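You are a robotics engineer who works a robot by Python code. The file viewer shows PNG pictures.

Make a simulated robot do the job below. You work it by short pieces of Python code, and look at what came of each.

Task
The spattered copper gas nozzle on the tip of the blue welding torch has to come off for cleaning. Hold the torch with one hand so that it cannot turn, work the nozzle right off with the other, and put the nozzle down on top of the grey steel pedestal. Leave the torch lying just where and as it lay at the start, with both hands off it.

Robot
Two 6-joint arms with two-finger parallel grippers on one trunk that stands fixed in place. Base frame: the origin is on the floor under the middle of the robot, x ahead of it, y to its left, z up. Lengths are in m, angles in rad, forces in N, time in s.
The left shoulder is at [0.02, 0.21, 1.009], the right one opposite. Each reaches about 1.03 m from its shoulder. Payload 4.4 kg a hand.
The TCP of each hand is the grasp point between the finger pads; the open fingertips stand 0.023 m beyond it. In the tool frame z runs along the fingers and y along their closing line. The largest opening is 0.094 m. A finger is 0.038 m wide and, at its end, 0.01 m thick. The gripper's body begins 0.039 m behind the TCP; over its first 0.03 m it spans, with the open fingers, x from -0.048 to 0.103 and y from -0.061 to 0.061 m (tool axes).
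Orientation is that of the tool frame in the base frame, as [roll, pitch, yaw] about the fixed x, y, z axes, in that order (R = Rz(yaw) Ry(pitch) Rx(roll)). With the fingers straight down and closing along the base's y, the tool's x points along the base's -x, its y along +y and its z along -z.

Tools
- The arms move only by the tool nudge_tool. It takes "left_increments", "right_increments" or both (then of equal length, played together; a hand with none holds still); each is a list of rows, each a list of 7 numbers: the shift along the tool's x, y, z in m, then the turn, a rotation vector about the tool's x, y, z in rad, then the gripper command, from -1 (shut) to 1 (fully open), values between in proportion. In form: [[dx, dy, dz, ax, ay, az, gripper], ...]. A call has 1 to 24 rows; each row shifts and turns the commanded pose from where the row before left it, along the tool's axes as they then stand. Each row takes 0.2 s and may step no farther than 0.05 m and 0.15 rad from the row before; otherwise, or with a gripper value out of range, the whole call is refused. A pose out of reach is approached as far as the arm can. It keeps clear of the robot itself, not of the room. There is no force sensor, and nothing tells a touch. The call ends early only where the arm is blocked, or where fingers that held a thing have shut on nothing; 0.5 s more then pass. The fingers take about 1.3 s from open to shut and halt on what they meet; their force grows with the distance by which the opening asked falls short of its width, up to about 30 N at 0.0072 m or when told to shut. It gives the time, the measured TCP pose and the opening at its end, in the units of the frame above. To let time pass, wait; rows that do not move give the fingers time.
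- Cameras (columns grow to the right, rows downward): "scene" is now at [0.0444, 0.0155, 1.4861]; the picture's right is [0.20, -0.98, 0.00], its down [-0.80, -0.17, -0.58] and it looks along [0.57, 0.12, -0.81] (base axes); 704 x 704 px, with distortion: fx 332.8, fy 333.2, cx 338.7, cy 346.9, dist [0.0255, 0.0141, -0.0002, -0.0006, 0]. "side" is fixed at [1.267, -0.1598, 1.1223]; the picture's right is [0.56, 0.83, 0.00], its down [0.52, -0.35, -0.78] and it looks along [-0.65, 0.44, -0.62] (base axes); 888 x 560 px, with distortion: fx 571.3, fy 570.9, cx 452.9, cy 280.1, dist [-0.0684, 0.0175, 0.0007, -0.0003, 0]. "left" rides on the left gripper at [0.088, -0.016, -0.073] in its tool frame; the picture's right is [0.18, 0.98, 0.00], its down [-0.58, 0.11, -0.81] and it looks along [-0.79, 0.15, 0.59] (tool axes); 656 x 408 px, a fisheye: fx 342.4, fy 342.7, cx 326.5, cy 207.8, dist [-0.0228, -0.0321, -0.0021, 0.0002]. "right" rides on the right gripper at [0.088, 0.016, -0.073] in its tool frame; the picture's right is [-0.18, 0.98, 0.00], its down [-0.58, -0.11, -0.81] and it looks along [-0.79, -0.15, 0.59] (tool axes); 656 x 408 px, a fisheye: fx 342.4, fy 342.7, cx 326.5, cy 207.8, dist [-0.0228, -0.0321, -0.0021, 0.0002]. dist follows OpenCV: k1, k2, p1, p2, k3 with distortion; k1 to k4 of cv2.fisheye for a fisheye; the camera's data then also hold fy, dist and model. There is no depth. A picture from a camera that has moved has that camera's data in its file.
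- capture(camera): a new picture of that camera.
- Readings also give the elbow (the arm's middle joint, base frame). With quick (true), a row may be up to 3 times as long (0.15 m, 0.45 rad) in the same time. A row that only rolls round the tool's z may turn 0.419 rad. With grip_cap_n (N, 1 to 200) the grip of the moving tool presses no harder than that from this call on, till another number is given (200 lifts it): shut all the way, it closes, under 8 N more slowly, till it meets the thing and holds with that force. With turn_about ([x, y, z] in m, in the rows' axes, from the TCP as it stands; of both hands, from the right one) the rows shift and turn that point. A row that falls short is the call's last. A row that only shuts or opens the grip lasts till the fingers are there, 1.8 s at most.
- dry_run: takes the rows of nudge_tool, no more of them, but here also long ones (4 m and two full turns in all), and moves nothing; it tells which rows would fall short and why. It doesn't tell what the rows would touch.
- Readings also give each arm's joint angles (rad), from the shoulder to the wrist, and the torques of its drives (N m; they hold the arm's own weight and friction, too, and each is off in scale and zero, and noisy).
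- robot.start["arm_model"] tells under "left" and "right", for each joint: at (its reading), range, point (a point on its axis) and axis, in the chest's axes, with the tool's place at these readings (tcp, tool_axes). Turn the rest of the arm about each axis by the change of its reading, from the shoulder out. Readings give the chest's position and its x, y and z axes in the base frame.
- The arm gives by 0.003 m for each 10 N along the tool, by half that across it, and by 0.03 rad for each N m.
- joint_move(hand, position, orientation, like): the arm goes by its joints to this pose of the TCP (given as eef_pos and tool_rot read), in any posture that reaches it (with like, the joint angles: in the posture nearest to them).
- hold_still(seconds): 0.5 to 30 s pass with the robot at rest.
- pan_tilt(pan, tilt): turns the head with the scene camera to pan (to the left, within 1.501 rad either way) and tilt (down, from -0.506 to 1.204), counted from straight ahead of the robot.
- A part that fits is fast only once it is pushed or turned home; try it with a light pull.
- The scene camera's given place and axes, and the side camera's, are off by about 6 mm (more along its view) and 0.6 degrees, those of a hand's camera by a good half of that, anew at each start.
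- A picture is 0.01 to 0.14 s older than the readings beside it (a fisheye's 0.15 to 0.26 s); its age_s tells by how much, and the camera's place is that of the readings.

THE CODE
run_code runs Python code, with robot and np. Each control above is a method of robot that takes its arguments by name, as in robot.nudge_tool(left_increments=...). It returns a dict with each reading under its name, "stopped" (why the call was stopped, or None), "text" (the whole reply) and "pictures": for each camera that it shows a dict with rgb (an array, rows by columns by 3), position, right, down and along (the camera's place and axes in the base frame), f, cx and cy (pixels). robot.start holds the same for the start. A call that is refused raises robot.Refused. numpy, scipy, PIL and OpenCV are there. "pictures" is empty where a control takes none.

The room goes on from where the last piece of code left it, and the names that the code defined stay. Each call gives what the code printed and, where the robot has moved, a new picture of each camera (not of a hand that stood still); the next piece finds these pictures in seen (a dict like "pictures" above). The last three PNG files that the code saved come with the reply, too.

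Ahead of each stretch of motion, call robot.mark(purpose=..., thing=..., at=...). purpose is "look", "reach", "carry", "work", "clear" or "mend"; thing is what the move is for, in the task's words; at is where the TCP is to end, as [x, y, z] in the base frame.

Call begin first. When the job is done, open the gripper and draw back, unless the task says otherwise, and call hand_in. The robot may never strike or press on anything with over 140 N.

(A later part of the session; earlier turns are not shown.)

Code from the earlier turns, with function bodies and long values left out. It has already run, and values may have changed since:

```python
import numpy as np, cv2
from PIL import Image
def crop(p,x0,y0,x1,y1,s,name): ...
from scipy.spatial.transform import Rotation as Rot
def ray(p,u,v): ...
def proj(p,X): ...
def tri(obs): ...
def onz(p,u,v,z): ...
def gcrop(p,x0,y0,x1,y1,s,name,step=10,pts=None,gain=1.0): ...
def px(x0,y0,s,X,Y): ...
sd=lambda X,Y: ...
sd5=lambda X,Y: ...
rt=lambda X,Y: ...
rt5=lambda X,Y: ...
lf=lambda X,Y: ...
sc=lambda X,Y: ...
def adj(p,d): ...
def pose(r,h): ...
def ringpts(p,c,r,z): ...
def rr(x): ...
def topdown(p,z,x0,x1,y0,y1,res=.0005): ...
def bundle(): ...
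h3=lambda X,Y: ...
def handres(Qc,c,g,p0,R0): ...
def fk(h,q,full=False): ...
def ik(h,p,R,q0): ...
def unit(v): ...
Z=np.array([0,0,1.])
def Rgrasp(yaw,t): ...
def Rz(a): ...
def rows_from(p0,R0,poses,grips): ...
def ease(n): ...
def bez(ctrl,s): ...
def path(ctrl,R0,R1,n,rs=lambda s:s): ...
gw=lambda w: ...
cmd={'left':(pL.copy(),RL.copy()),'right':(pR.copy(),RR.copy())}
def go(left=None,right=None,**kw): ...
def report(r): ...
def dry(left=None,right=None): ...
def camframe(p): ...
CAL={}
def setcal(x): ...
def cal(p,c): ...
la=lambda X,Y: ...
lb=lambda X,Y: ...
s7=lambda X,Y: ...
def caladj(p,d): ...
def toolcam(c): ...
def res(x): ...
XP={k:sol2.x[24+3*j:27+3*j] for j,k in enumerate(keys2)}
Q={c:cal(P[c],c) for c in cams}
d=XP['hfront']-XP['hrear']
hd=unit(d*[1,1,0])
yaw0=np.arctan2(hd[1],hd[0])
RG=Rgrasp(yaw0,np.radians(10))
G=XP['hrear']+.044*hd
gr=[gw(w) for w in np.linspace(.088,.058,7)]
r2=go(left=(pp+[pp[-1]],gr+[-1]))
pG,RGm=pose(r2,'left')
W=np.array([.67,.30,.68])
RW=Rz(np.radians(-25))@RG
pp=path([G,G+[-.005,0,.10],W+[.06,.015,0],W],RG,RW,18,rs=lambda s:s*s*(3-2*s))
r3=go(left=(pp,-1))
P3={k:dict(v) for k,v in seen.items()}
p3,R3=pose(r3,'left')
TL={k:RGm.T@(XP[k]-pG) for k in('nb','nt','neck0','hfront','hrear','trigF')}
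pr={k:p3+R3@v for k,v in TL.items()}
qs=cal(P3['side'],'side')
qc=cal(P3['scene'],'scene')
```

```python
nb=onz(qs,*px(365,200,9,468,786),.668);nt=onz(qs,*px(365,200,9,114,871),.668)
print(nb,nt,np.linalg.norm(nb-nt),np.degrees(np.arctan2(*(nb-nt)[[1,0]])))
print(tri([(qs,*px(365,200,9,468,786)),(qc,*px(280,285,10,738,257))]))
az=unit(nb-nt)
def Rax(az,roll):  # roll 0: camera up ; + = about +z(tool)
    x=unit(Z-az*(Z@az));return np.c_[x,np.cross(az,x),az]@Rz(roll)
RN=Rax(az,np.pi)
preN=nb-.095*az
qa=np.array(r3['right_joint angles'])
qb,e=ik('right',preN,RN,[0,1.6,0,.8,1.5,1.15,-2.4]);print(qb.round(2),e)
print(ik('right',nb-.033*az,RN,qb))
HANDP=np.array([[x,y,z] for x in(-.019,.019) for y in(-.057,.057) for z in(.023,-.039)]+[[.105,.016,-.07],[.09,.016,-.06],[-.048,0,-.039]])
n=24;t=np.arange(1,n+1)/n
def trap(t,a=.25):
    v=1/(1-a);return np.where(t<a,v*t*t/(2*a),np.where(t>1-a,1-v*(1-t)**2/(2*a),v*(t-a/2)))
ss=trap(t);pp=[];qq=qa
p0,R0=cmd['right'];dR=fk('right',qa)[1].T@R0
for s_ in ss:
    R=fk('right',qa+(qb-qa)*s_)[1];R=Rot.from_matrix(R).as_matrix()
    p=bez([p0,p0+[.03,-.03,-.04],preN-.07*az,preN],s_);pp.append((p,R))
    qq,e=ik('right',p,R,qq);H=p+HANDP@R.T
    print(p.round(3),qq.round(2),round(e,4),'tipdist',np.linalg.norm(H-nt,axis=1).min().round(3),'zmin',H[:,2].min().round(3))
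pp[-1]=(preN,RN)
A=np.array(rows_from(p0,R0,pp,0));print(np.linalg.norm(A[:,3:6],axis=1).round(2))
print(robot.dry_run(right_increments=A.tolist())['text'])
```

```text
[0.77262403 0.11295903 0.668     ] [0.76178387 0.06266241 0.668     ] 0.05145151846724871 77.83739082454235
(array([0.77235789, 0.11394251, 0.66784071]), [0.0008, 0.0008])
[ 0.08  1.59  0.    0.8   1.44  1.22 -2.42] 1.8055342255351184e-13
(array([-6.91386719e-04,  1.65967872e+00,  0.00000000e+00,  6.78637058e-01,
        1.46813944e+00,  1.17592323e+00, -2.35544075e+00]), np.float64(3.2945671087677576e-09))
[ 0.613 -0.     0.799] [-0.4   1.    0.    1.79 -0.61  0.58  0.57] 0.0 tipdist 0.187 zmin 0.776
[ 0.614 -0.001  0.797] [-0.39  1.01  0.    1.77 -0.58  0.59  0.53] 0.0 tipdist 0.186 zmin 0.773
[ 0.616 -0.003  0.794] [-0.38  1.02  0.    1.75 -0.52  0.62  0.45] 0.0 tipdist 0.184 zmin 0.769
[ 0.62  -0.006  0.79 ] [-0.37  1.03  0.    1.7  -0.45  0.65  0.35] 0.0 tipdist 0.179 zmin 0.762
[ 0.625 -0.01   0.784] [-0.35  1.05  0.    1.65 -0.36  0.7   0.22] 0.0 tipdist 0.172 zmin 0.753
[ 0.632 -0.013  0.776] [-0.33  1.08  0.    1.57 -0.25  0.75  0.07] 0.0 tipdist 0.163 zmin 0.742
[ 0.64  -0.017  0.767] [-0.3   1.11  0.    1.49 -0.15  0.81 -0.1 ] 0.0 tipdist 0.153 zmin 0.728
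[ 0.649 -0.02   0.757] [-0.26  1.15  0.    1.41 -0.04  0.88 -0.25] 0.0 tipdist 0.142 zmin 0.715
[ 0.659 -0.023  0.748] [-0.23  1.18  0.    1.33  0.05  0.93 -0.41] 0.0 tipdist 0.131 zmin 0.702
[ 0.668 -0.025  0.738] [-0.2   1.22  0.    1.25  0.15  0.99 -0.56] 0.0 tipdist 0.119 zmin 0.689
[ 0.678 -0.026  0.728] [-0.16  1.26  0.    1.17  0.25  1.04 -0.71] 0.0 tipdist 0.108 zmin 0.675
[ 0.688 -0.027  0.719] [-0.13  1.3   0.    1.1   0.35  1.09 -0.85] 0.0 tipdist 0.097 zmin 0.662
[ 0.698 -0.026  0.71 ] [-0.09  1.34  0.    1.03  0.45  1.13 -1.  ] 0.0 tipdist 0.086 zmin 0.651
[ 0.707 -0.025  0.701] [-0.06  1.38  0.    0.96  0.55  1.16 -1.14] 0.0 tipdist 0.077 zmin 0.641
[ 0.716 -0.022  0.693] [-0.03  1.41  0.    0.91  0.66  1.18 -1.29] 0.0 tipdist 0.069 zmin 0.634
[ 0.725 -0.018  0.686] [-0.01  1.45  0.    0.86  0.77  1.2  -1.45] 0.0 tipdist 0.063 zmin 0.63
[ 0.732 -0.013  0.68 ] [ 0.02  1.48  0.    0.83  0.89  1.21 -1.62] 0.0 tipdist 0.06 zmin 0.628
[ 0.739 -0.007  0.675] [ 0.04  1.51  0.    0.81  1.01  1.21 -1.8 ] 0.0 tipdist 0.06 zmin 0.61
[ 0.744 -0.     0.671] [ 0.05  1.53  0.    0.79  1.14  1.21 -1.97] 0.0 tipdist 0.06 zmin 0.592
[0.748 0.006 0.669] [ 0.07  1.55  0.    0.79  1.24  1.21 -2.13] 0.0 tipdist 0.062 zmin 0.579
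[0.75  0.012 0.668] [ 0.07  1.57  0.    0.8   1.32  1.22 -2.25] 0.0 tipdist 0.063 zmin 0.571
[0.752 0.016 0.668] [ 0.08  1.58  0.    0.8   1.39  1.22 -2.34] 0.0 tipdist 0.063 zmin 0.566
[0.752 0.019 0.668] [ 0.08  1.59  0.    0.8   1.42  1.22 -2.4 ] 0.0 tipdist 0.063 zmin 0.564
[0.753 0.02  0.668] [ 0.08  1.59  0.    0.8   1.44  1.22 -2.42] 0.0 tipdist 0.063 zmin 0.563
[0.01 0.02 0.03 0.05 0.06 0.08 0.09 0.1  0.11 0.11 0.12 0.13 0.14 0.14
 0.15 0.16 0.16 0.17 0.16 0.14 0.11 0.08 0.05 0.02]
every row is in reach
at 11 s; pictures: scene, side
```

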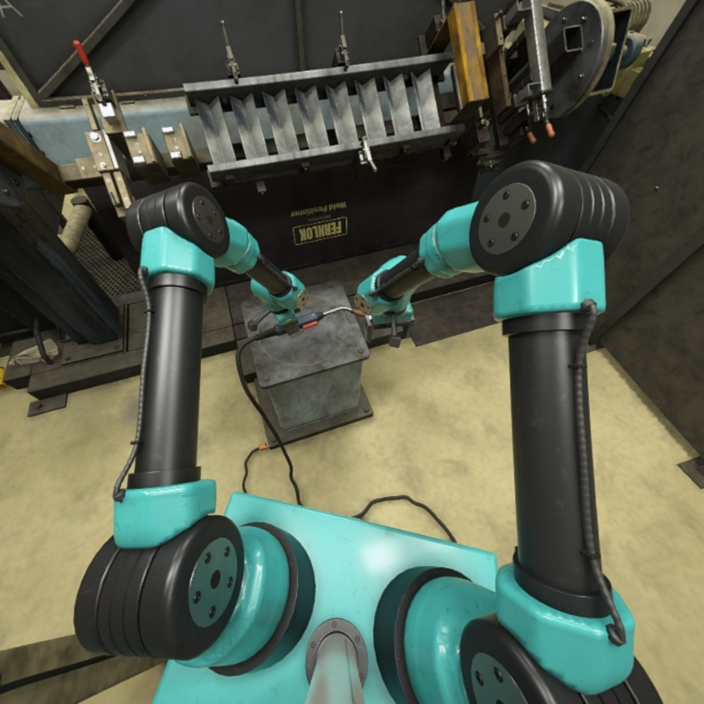

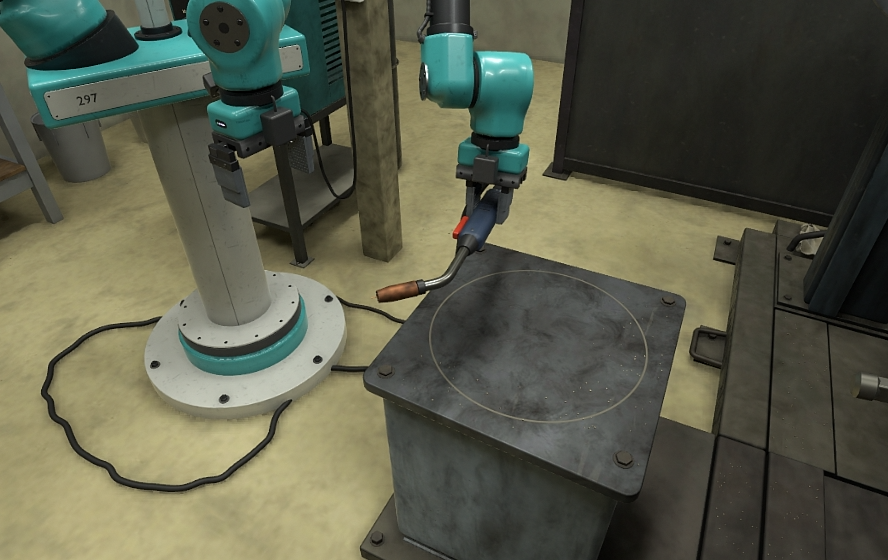

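```python
fine=np.linspace(0,1,200);Rs=[Rot.from_matrix(fk('right',qa+(qb-qa)*s_)[1]) for s_ in fine]
L=np.r_[0,np.cumsum([(a.inv()*b).magnitude() for a,b in zip(Rs[:-1],Rs[1:])])]
ss=np.interp(trap(t,.22)*L[-1],L,fine)
pp=[(bez([p0,p0+[.03,-.03,-.04],preN-.07*az,preN],s_),Rot.from_matrix(fk('right',qa+(qb-qa)*s_)[1]).as_matrix()) for s_ in ss];pp[-1]=(preN,RN)
dry(right=(pp,0))
robot.mark(purpose='reach',thing='copper gas nozzle',at=(nb-.033*az).tolist())
r4=go(right=(pp,[gw(w) for w in np.interp(t,[0,.3,.7,1],[.094,.094,.042,.042])]))
```

```text
right max step 0.017 0.127
every row is in reach
t 16.1 stopped None
left [0.6707 0.301  0.6794] err [ 0.7  1.  -0.6] [ 0.001 -0.003 -0.002] w 0.0358 
   q [0.162, 1.044, 0.0, 1.674, -0.583, 0.34, -0.576] tau [-13.16, -41.81, -0.57, -6.04, -0.7, -0.05, -0.39]
right [0.7528 0.0198 0.6673] err [ 0.2 -0.3 -0.7] [ 0.003  0.    -0.004] w 0.0415 
   q [0.079, 1.587, 0.0, 0.806, 1.438, 1.222, -2.426] tau [-15.2, -34.91, 0.03, -6.06, 1.52, 0.95, 0.17]
at 16 s; pictures: scene, right, side
```

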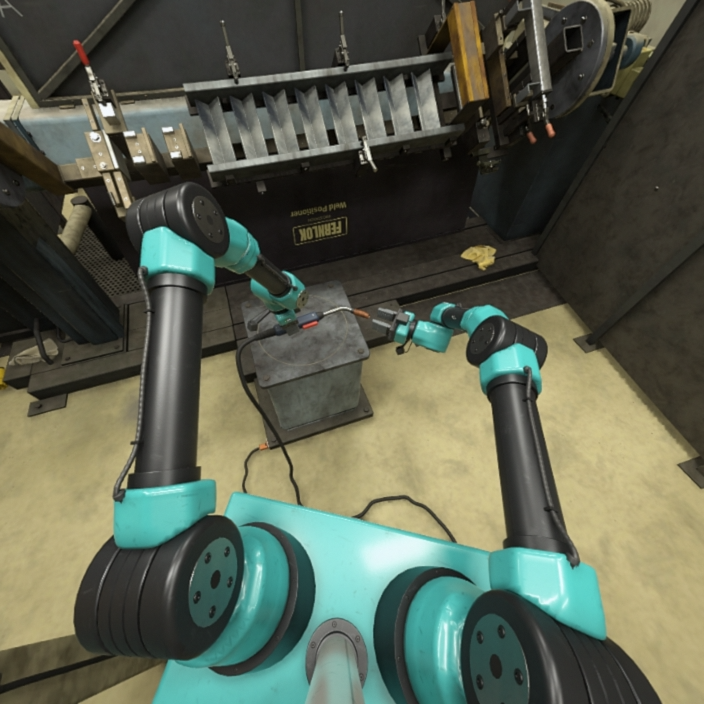

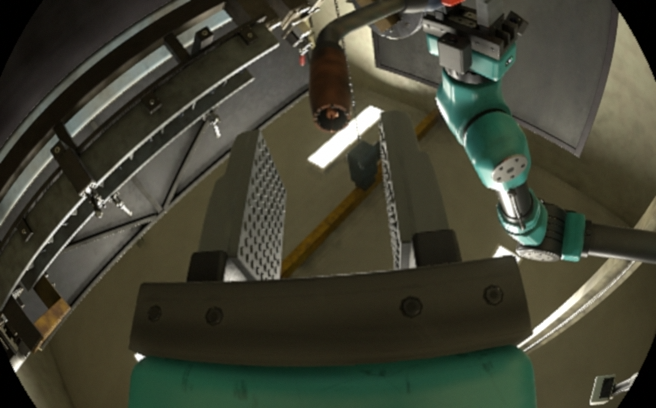

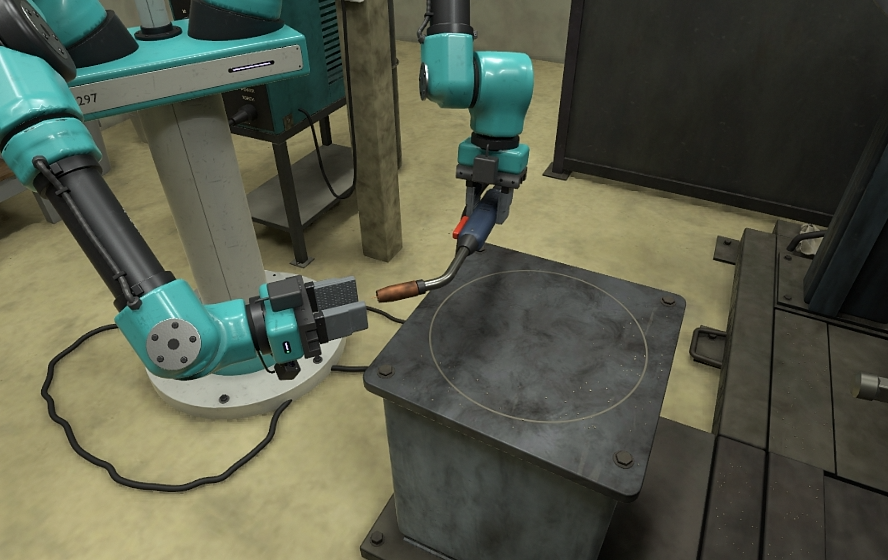

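```python
P4={k:dict(v) for k,v in seen.items()}
p4,R4=pose(r4,'right')
def handcam(r,h,pic):
    p0,R0=pose(r,h);c=caladj(toolcam(h),CAL[h]);c['rgb']=pic['rgb'];c['position']=p0+R0@c['position']
    for a in('right','down','along'):c[a]=R0@c[a]
    return c
qr=handcam(r4,'right',P4['right']);qs=cal(P4['side'],'side');qc=cal(P4['scene'],'scene')
w=.0415/2
ft=p4+np.array([[x,y,.0225] for x in(-.018,.018) for y in(-w,w)])@R4.T
pts=np.vstack([ft,nb,nt])
gcrop(qr,240,10,420,200,6,'a.png',10,pts=proj(qr,pts),gain=2.2)
gcrop(qs,295,260,445,350,9,'b.png',10,pts=proj(qs,np.vstack([pts,p4+np.array([[x,-w-.01,.0225] for x in(-.018,.018)])@R4.T])),gain=1.3)
gcrop(qc,335,290,425,350,12,'c.png',10,pts=proj(qc,pts),gain=1.3)
```

```text
at 16 s; pictures: a.png, b.png, c.png
```

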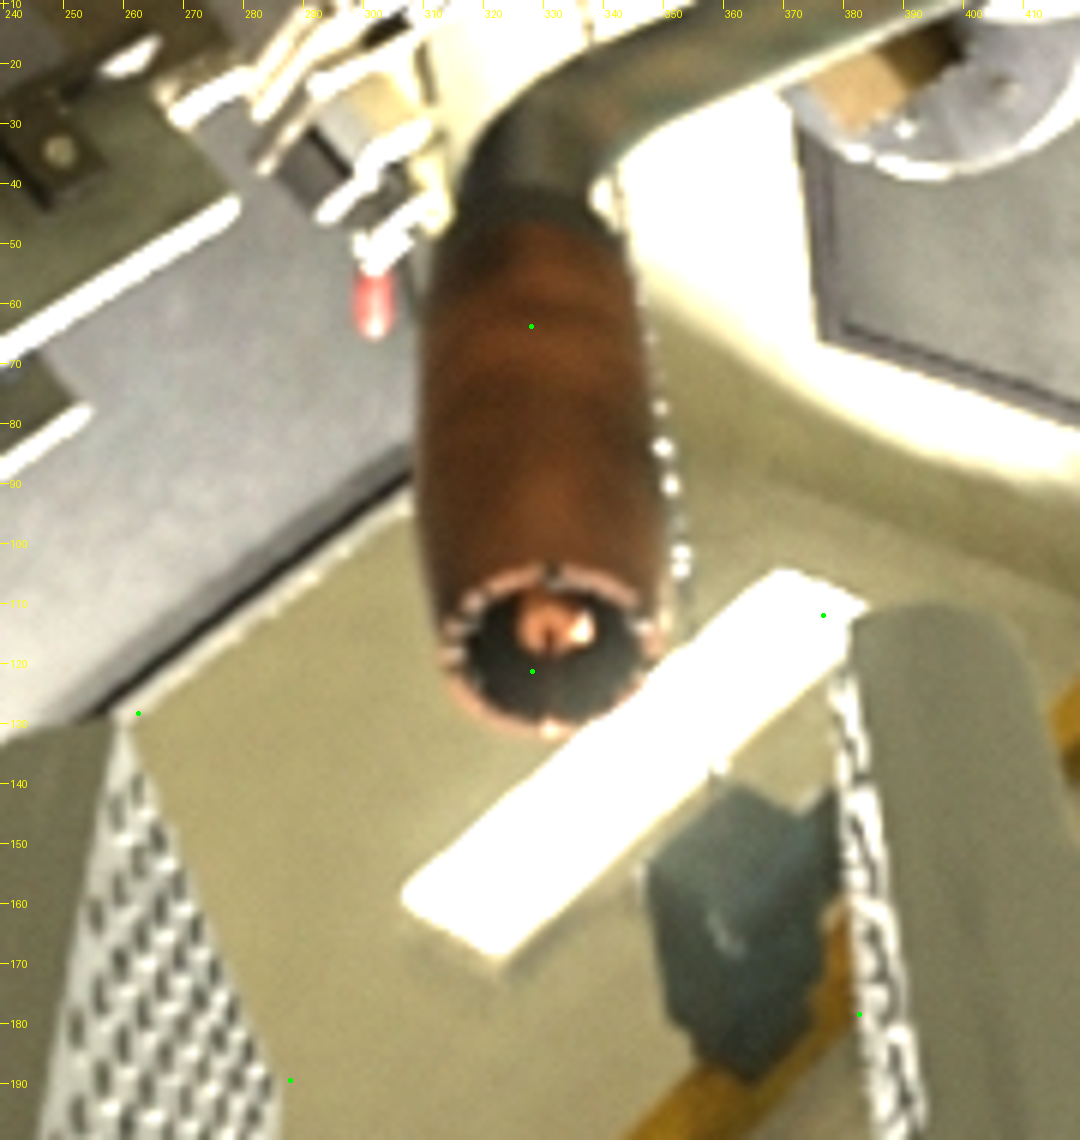

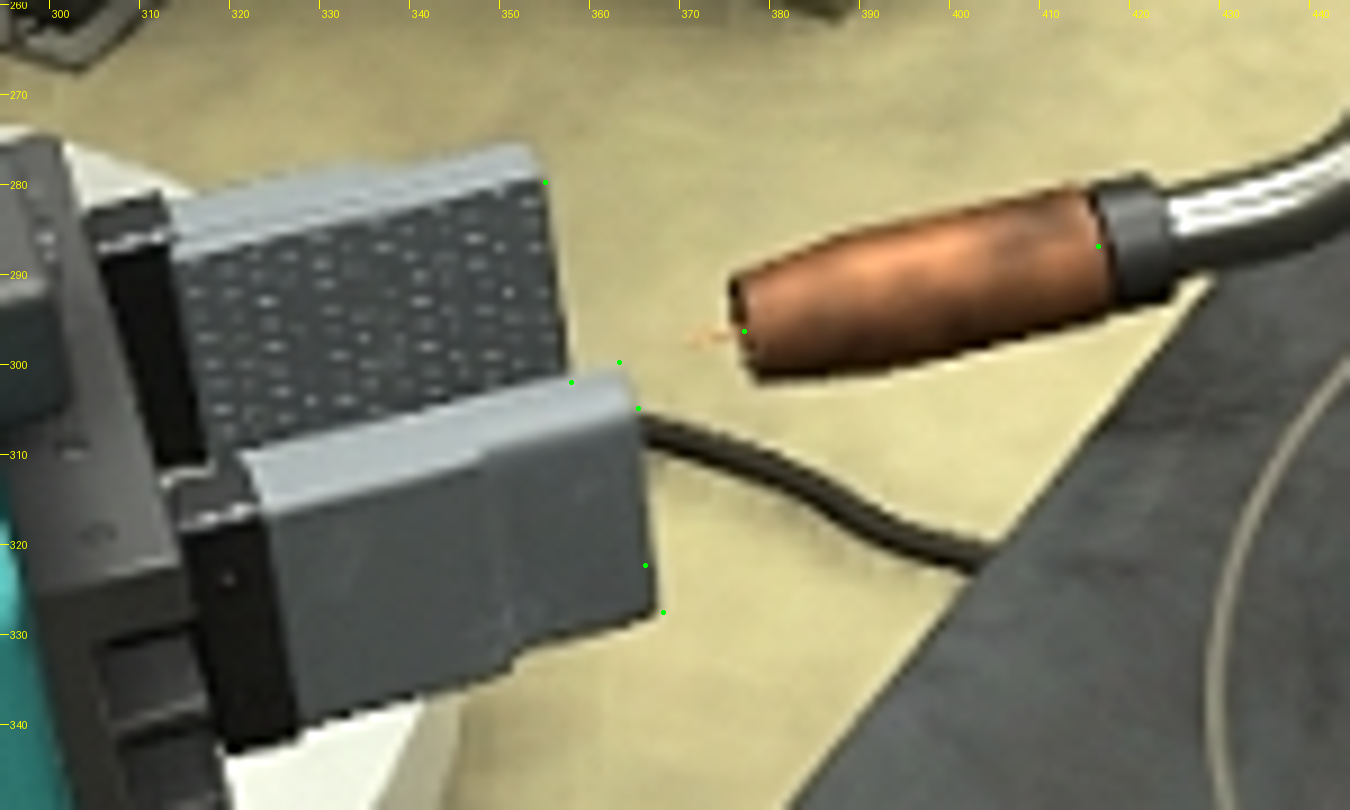

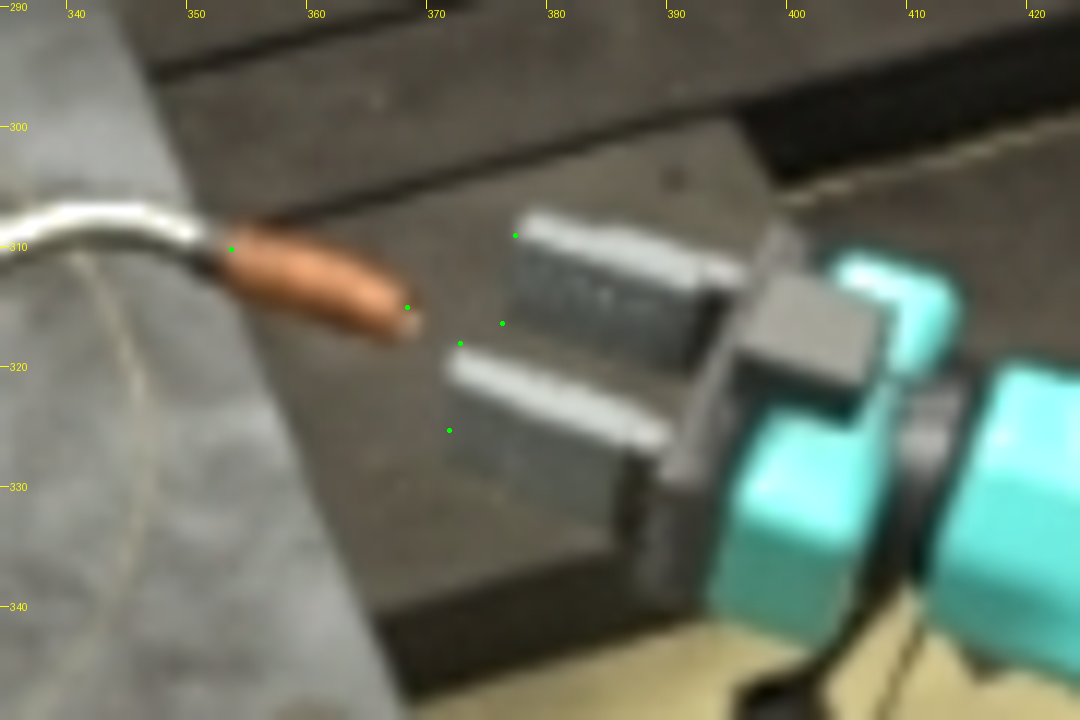

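```python
nt2,e1=tri([(qr,*px(240,10,6,552,650)),(qs,*px(295,260,9,744,329))])
nb2,e2=tri([(qr,*px(240,10,6,534,314)),(qs,*px(295,260,9,1098,245))])
print(nt2,e1,nb2,e2,R4.T@(nt2-p4),R4.T@(nb2-p4),R4.T@unit(nb2-nt2))
az2=unit(unit(nb2-nt2)+az)
RN=Rax(az2,np.pi);mid=(nb2+nt2)/2
GN=mid-.0065*az2+[0,0,.0006]
print(GN,az2)
if np.linalg.norm(GN-(nb-.032*az))<.004:
    robot.mark(purpose='reach',thing='copper gas nozzle',at=GN.tolist())
    pp=path([cmd['right'][0],GN],cmd['right'][1],RN,7)
    r5=go(right=(pp+[pp[-1]],[gw(.042)]*7+[-1]))
```

```text
[0.76017046 0.06349664 0.66671002] [0.0001, 0.0001] [0.77211465 0.11345392 0.66722353] [0.0004, 0.0004] [0.0005722  0.00211499 0.04426361] [5.12126678e-05 1.09163097e-03 9.56186370e-02] [-0.01014219 -0.0199222   0.99975009]
[0.76470201 0.082137   0.66753428] [0.2216215  0.97511995 0.0049988 ]
t 18.5 stopped None
left [0.6705 0.3012 0.6795] err [ 0.5  1.2 -0.5] [ 0.003 -0.003 -0.001] w 0.0358 
   q [0.162, 1.044, 0.0, 1.674, -0.578, 0.34, -0.579] tau [-13.79, -41.11, -0.7, -6.4, -0.81, -0.19, -0.12]
right [0.7641 0.0821 0.6672] err [-0.6 -0.  -0.3] [ 0.003 -0.001  0.002] w 0.0187 
   q [0.0, 1.653, 0.0, 0.703, 1.492, 1.168, -2.379] tau [-16.38, -35.94, 0.31, -6.29, 1.37, 0.94, 0.34]
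at 19 s; pictures: scene, right, side
```

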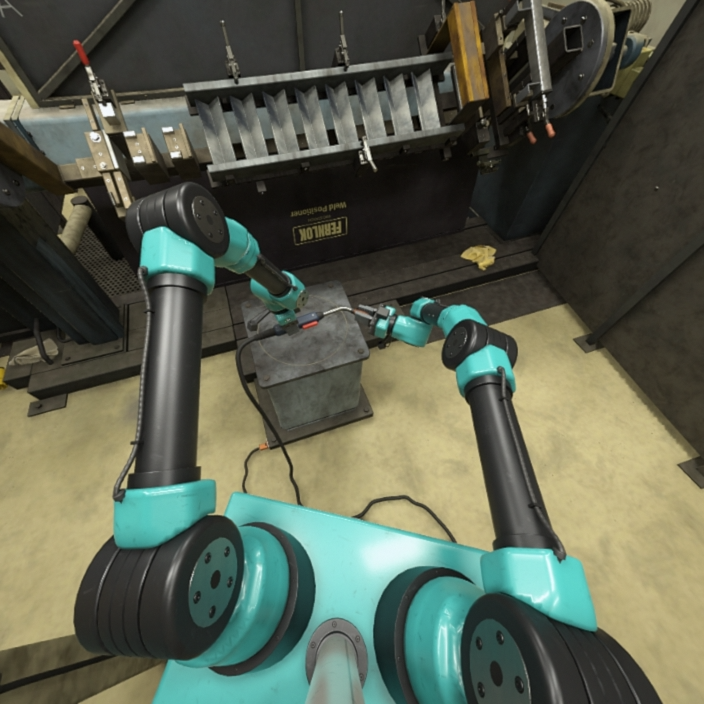

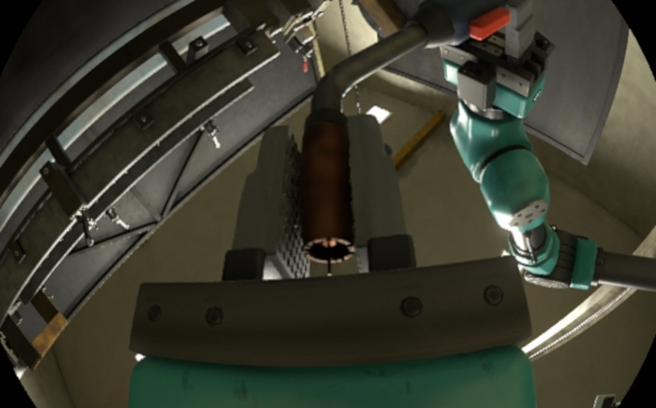

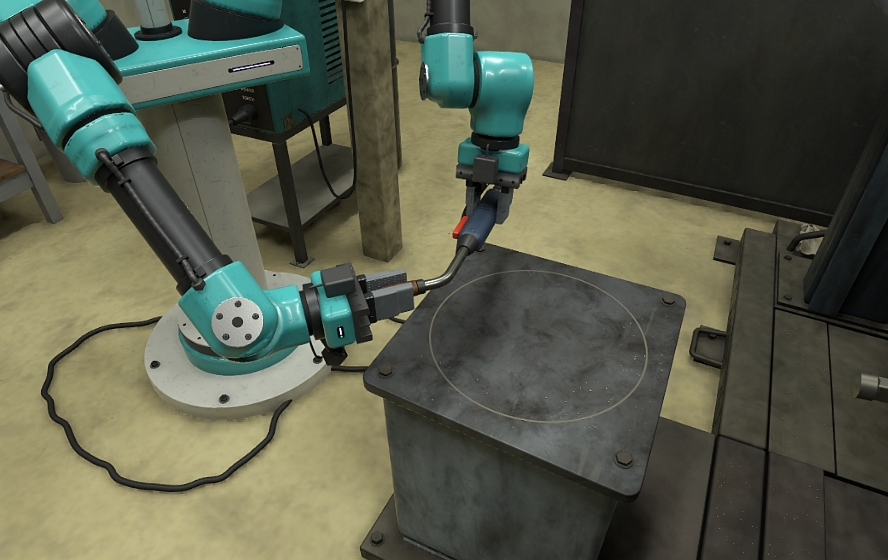

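```python
P5={k:dict(v) for k,v in seen.items()}
def twist(ang,pull,n,g=-1,a=.25):
    p,R=cmd['right'];ss=trap(np.arange(1,n+1)/n,a)
    pp=[(p-pull*s_*R[:,2],R@Rz(ang*s_)) for s_ in ss]
    return pp,g
def views(r,name='a.png'):
    pc={c:robot.capture(camera=c)['pictures'][c] for c in('side','right','left')}
    def cr(p,x0,y0,x1,y1,s,g): return cv2.resize(np.clip(p['rgb'][y0:y1,x0:x1]*g,0,255).astype(np.uint8),None,fx=s,fy=s,interpolation=cv2.INTER_CUBIC)
    im=np.hstack([cr(pc['side'],365,250,465,325,8,1.4),cr(pc['right'],270,85,390,285,3,2.),cr(pc['left'],260,80,430,280,3,1.8)])
    Image.fromarray(im).save(name);return pc
V5=views(r5,'a.png')
robot.mark(purpose='work',thing='copper gas nozzle',at=(GN-.002*az2).tolist())
r6=go(right=twist(-.9,.002,8))
V6=views(r6,'b.png')
```

```text
t 20.2 stopped None
left [0.6718 0.3015 0.6791] err [ 1.8  1.5 -0.9] [-0.001 -0.002 -0.003] w 0.0358 
   q [0.161, 1.045, 0.0, 1.674, -0.597, 0.34, -0.559] tau [-12.44, -42.32, -0.25, -6.77, -0.77, 0.23, -0.42]
right [0.7649 0.0806 0.6661] err [ 0.6  0.4 -1.4] [-0.004 -0.003  0.253] w 0.0188 
   q [0.0, 1.662, 0.0, 0.681, 1.478, 1.175, -3.011] tau [-13.17, -36.47, 0.08, -6.63, 1.5, 0.67, 0.03]
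at 20 s; pictures: scene, right, side, a.png, b.png
```

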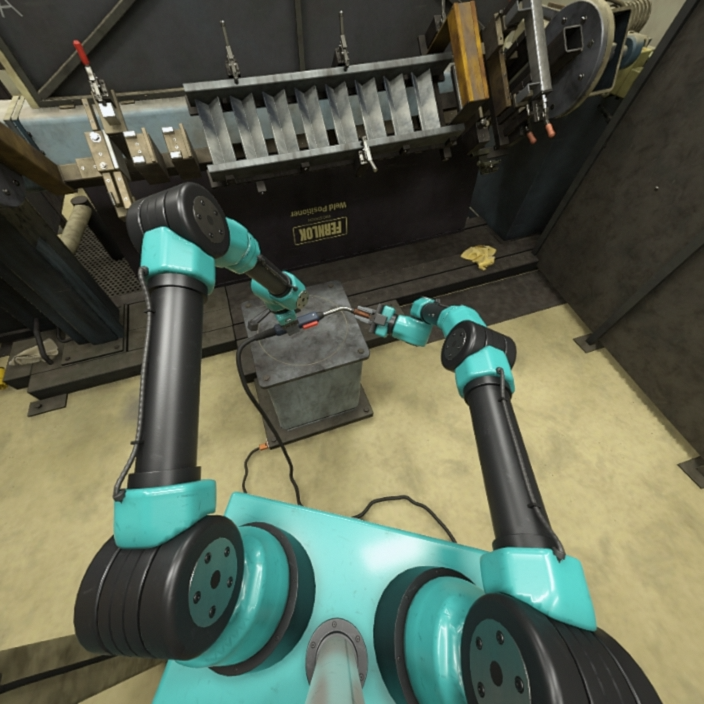

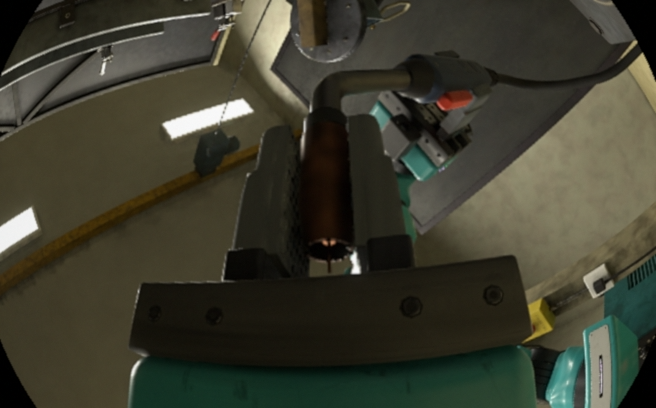

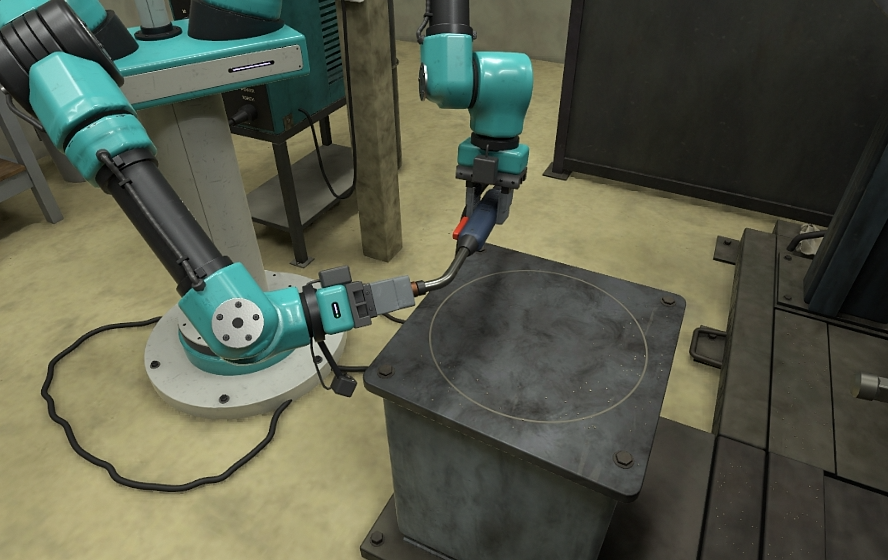

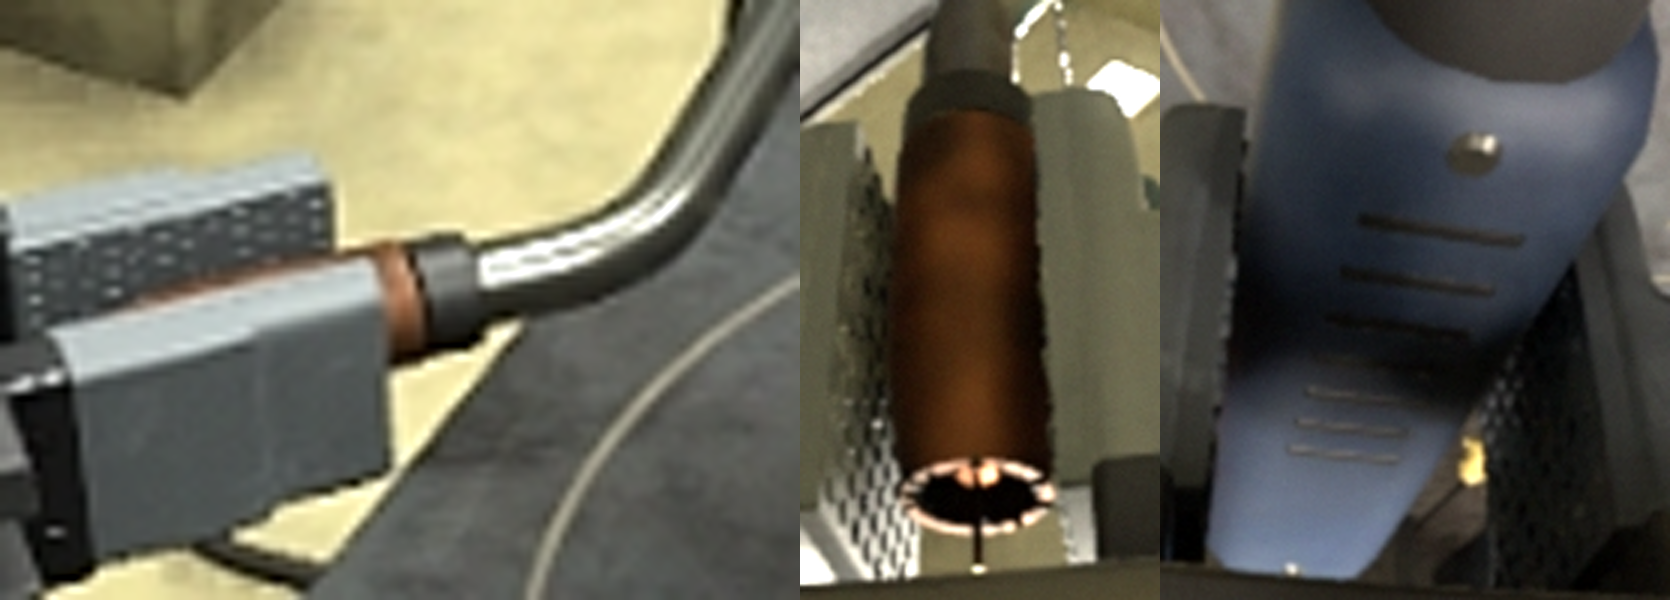

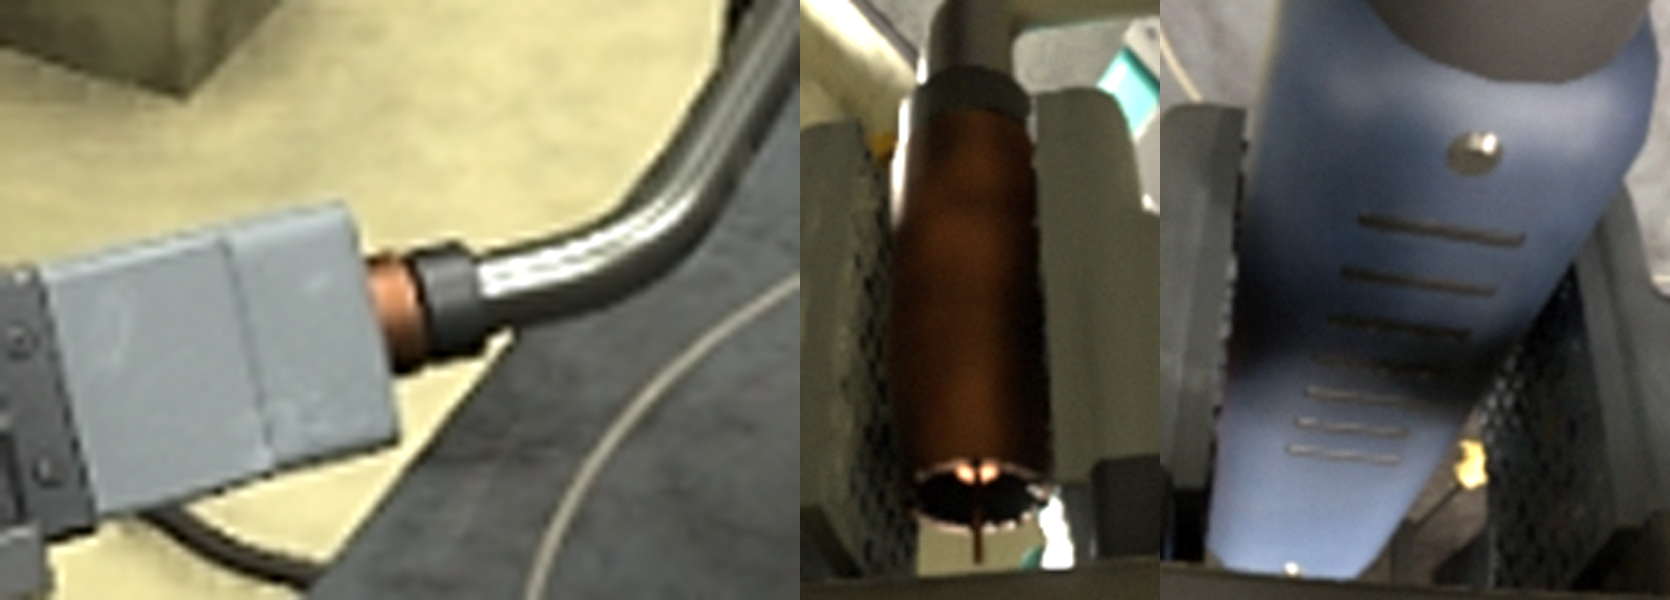

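```python
print(r6['text'])
def cr(p,x0,y0,x1,y1,s,g): return cv2.resize((np.clip(p['rgb'][y0:y1,x0:x1]/255.*g,0,1)**.7*255).astype(np.uint8),None,fx=s,fy=s,interpolation=cv2.INTER_CUBIC)
Image.fromarray(np.vstack([np.hstack([cr(V['right'],298,98,358,138,12,2) for V in(V5,V6)]),np.hstack([cr(V['right'],298,230,358,282,12,1.5) for V in(V5,V6)])])).save('a.png')
tc=caladj(toolcam('right'),CAL['right'])
for X in([0,0,-.027],[0,0,-.026],[.0098,0,.041],[.0098,0,.042],[.0095,0,.032],[.0095,0,.033]):print(X,proj(tc,np.array(X)))
```

```text
clock: 20.2
left_eef_pos: [0.6718, 0.3015, 0.6791]
left_tool_rot: [3.141, 0.177, 2.206]
left_grip_width: 0.0358
left_joint angles: [0.161, 1.045, 0.0, 1.674, -0.597, 0.34, -0.559]
left_joint torques: [-12.44, -42.32, -0.25, -6.77, -0.77, 0.23, -0.42]
left_elbow: [0.4404, 0.3396, 1.1715]
right_eef_pos: [0.7649, 0.0806, 0.6661]
right_tool_rot: [-1.563, 0.924, -0.212]
right_grip_width: 0.0188
right_joint angles: [0.0, 1.662, 0.0, 0.681, 1.478, 1.175, -3.011]
right_joint torques: [-13.17, -36.47, 0.08, -6.63, 1.5, 0.67, 0.03]
right_elbow: [0.48, -0.1817, 0.931]
right hand out of reach, approached as far as the arm can: row 6 (row 6: joint 6 at its end (1 is at the shoulder); short by 0.002 m and 0.105 rad)
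right joints allow a turn about the tool's z of: [5.934, 0.0]
chest position: [0.0002, 0.0016, 1.0084]
chest axes: [[1.0, 0.0, -0.0001], [0.0, 1.0, -0.0001], [0.0001, 0.0001, 1.0]]
head pan, tilt: [0.206, 0.953]
[0, 0, -0.027] [[327.3527703  271.02553166]]
[0, 0, -0.026] [[327.35000915 268.09667527]]
[0.0098, 0, 0.041] [[322.92219951 106.59494113]]
[0.0098, 0, 0.042] [[322.94197833 105.16463183]]
[0.0095, 0, 0.032] [[322.87944935 120.82402688]]
[0.0095, 0, 0.033] [[322.8999057  119.23428488]]
at 20 s; pictures: a.png
```

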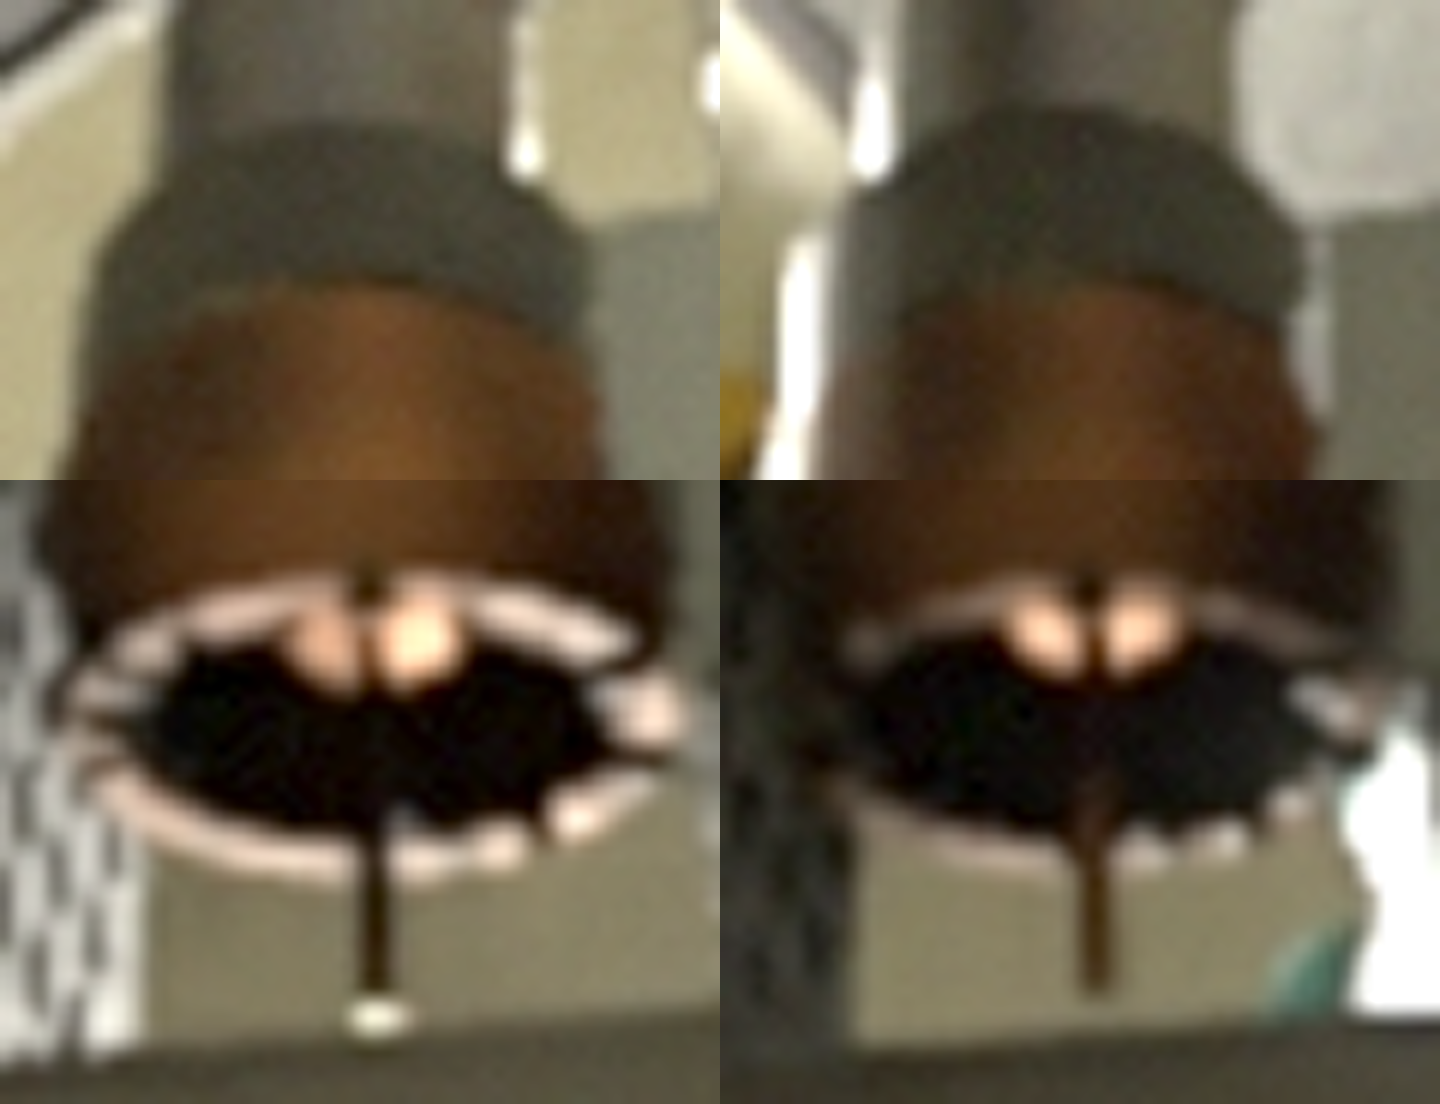

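```python
p6,R6=pose(r6,'right');cmd['right']=(p6+[0,0,.0004],R6)
def twist_to(roll0,roll1,s0,s1,n,g=-1,a=.25):
    ss=trap(np.arange(1,n+1)/n,a);p,R=cmd['right']
    dp=p-(GN-s0*az2)
    return [(GN-(s0+(s1-s0)*u)*az2+dp*(1-u),RN@Rz(roll0+(roll1-roll0)*u)) for u in ss],g
roll=Rot.from_matrix(RN.T@R6).as_rotvec()[2];print(roll)
robot.mark(purpose='work',thing='copper gas nozzle',at=(GN-.006*az2).tolist())
r7=go(right=twist_to(roll,-.05,.0015,.006,6))
V7=views(r7,'b.png')
Image.fromarray(np.vstack([np.hstack([cr(V['right'],298,88,358,138,8,2) for V in(V5,V6,V7)]),np.hstack([cr(V['right'],298,230,358,282,8,1.5) for V in(V5,V6,V7)])])).save('a.png')
```

```text
-0.6467547004301948
t 21.8 stopped None
left [0.6709 0.3008 0.6799] err [ 0.9  0.8 -0.1] [ 0.005 -0.004  0.002] w 0.0358 
   q [0.159, 1.044, 0.0, 1.67, -0.572, 0.342, -0.586] tau [-9.37, -42.49, -0.4, -6.17, -0.81, 0.47, -0.36]
right [0.7639 0.0774 0.6678] err [0.5 1.1 0.3] [-0.005  0.001 -0.007] w 0.0188 
   q [0.003, 1.649, 0.0, 0.703, 1.478, 1.176, -2.433] tau [-10.25, -38.53, 0.05, -8.01, 1.7, 0.63, 0.29]
at 22 s; pictures: scene, right, side, b.png, a.png
```

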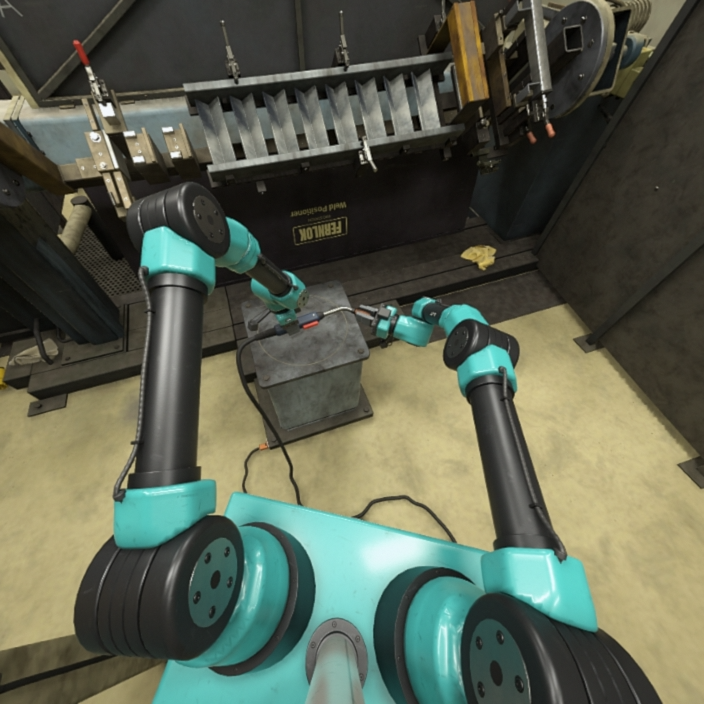

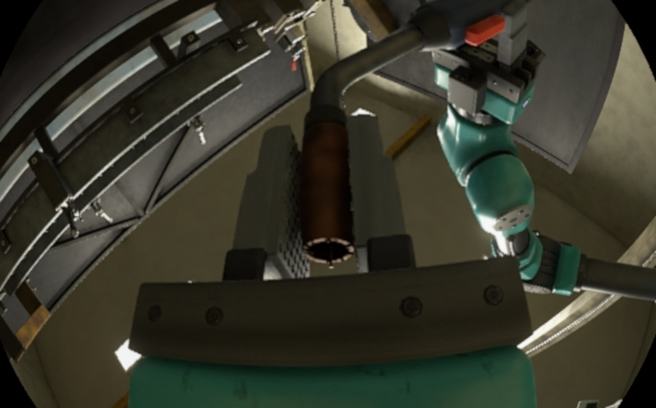

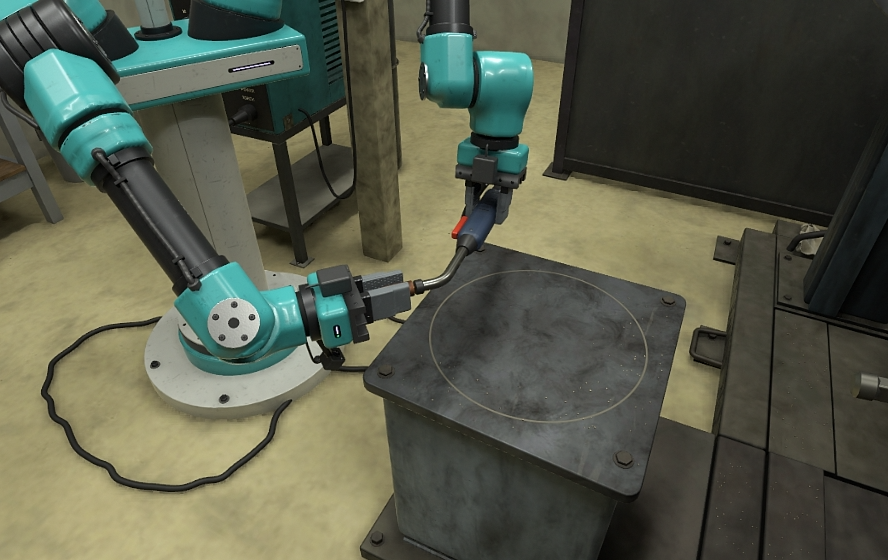

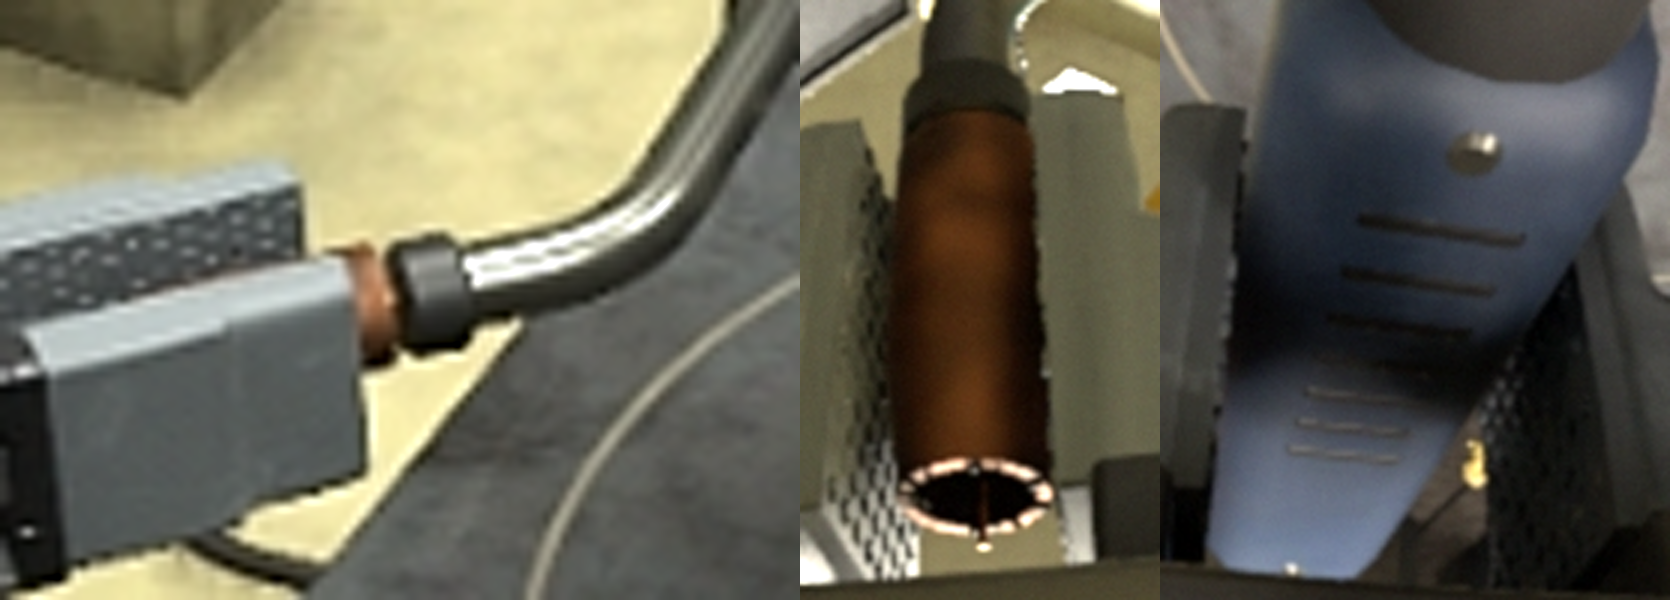

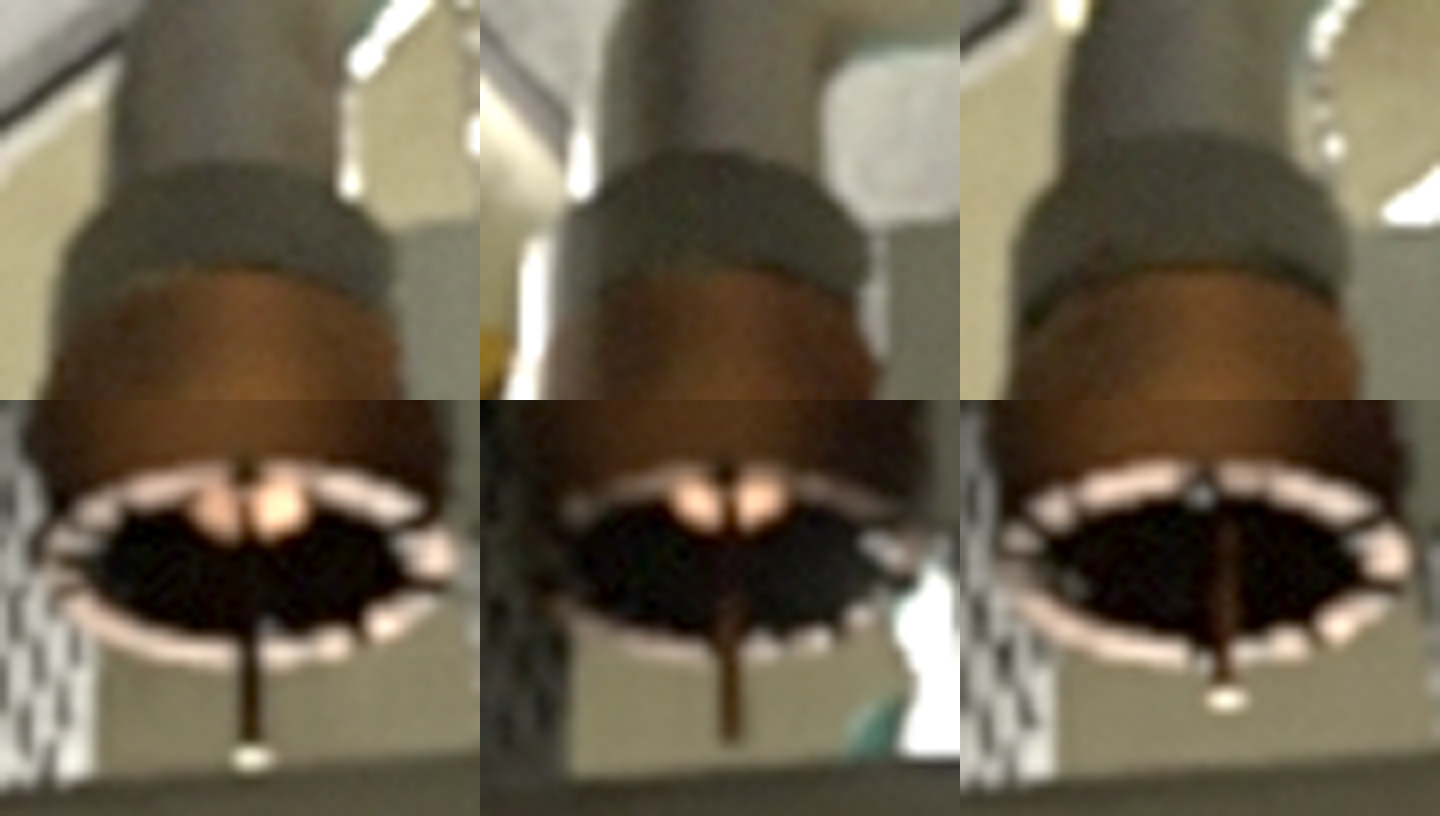

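```python
robot.mark(purpose='work',thing='copper gas nozzle',at=(GN-.018*az2).tolist())
r8=go(right=twist_to(-.05,1.55,.006,.018,14,a=.15))
V8=views(r8,'b.png')
```

```text
t 24.9 stopped None
left [0.6718 0.2995 0.6804] err [ 1.8 -0.5  0.4] [ 0.003 -0.004  0.008] w 0.0358 
   q [0.159, 1.045, 0.0, 1.67, -0.571, 0.344, -0.592] tau [-7.61, -43.34, -0.62, -6.62, -0.73, 0.73, -0.15]
right [0.7605 0.068  0.6681] err [-0.2  3.4  0.7] [ 0.002  0.007 -0.009] w 0.0188 
   q [0.017, 1.637, 0.0, 0.728, 1.473, 1.185, -0.846] tau [-8.62, -38.79, 1.34, -9.34, 1.67, 0.67, 0.28]
at 25 s; pictures: scene, right, side, b.png
```

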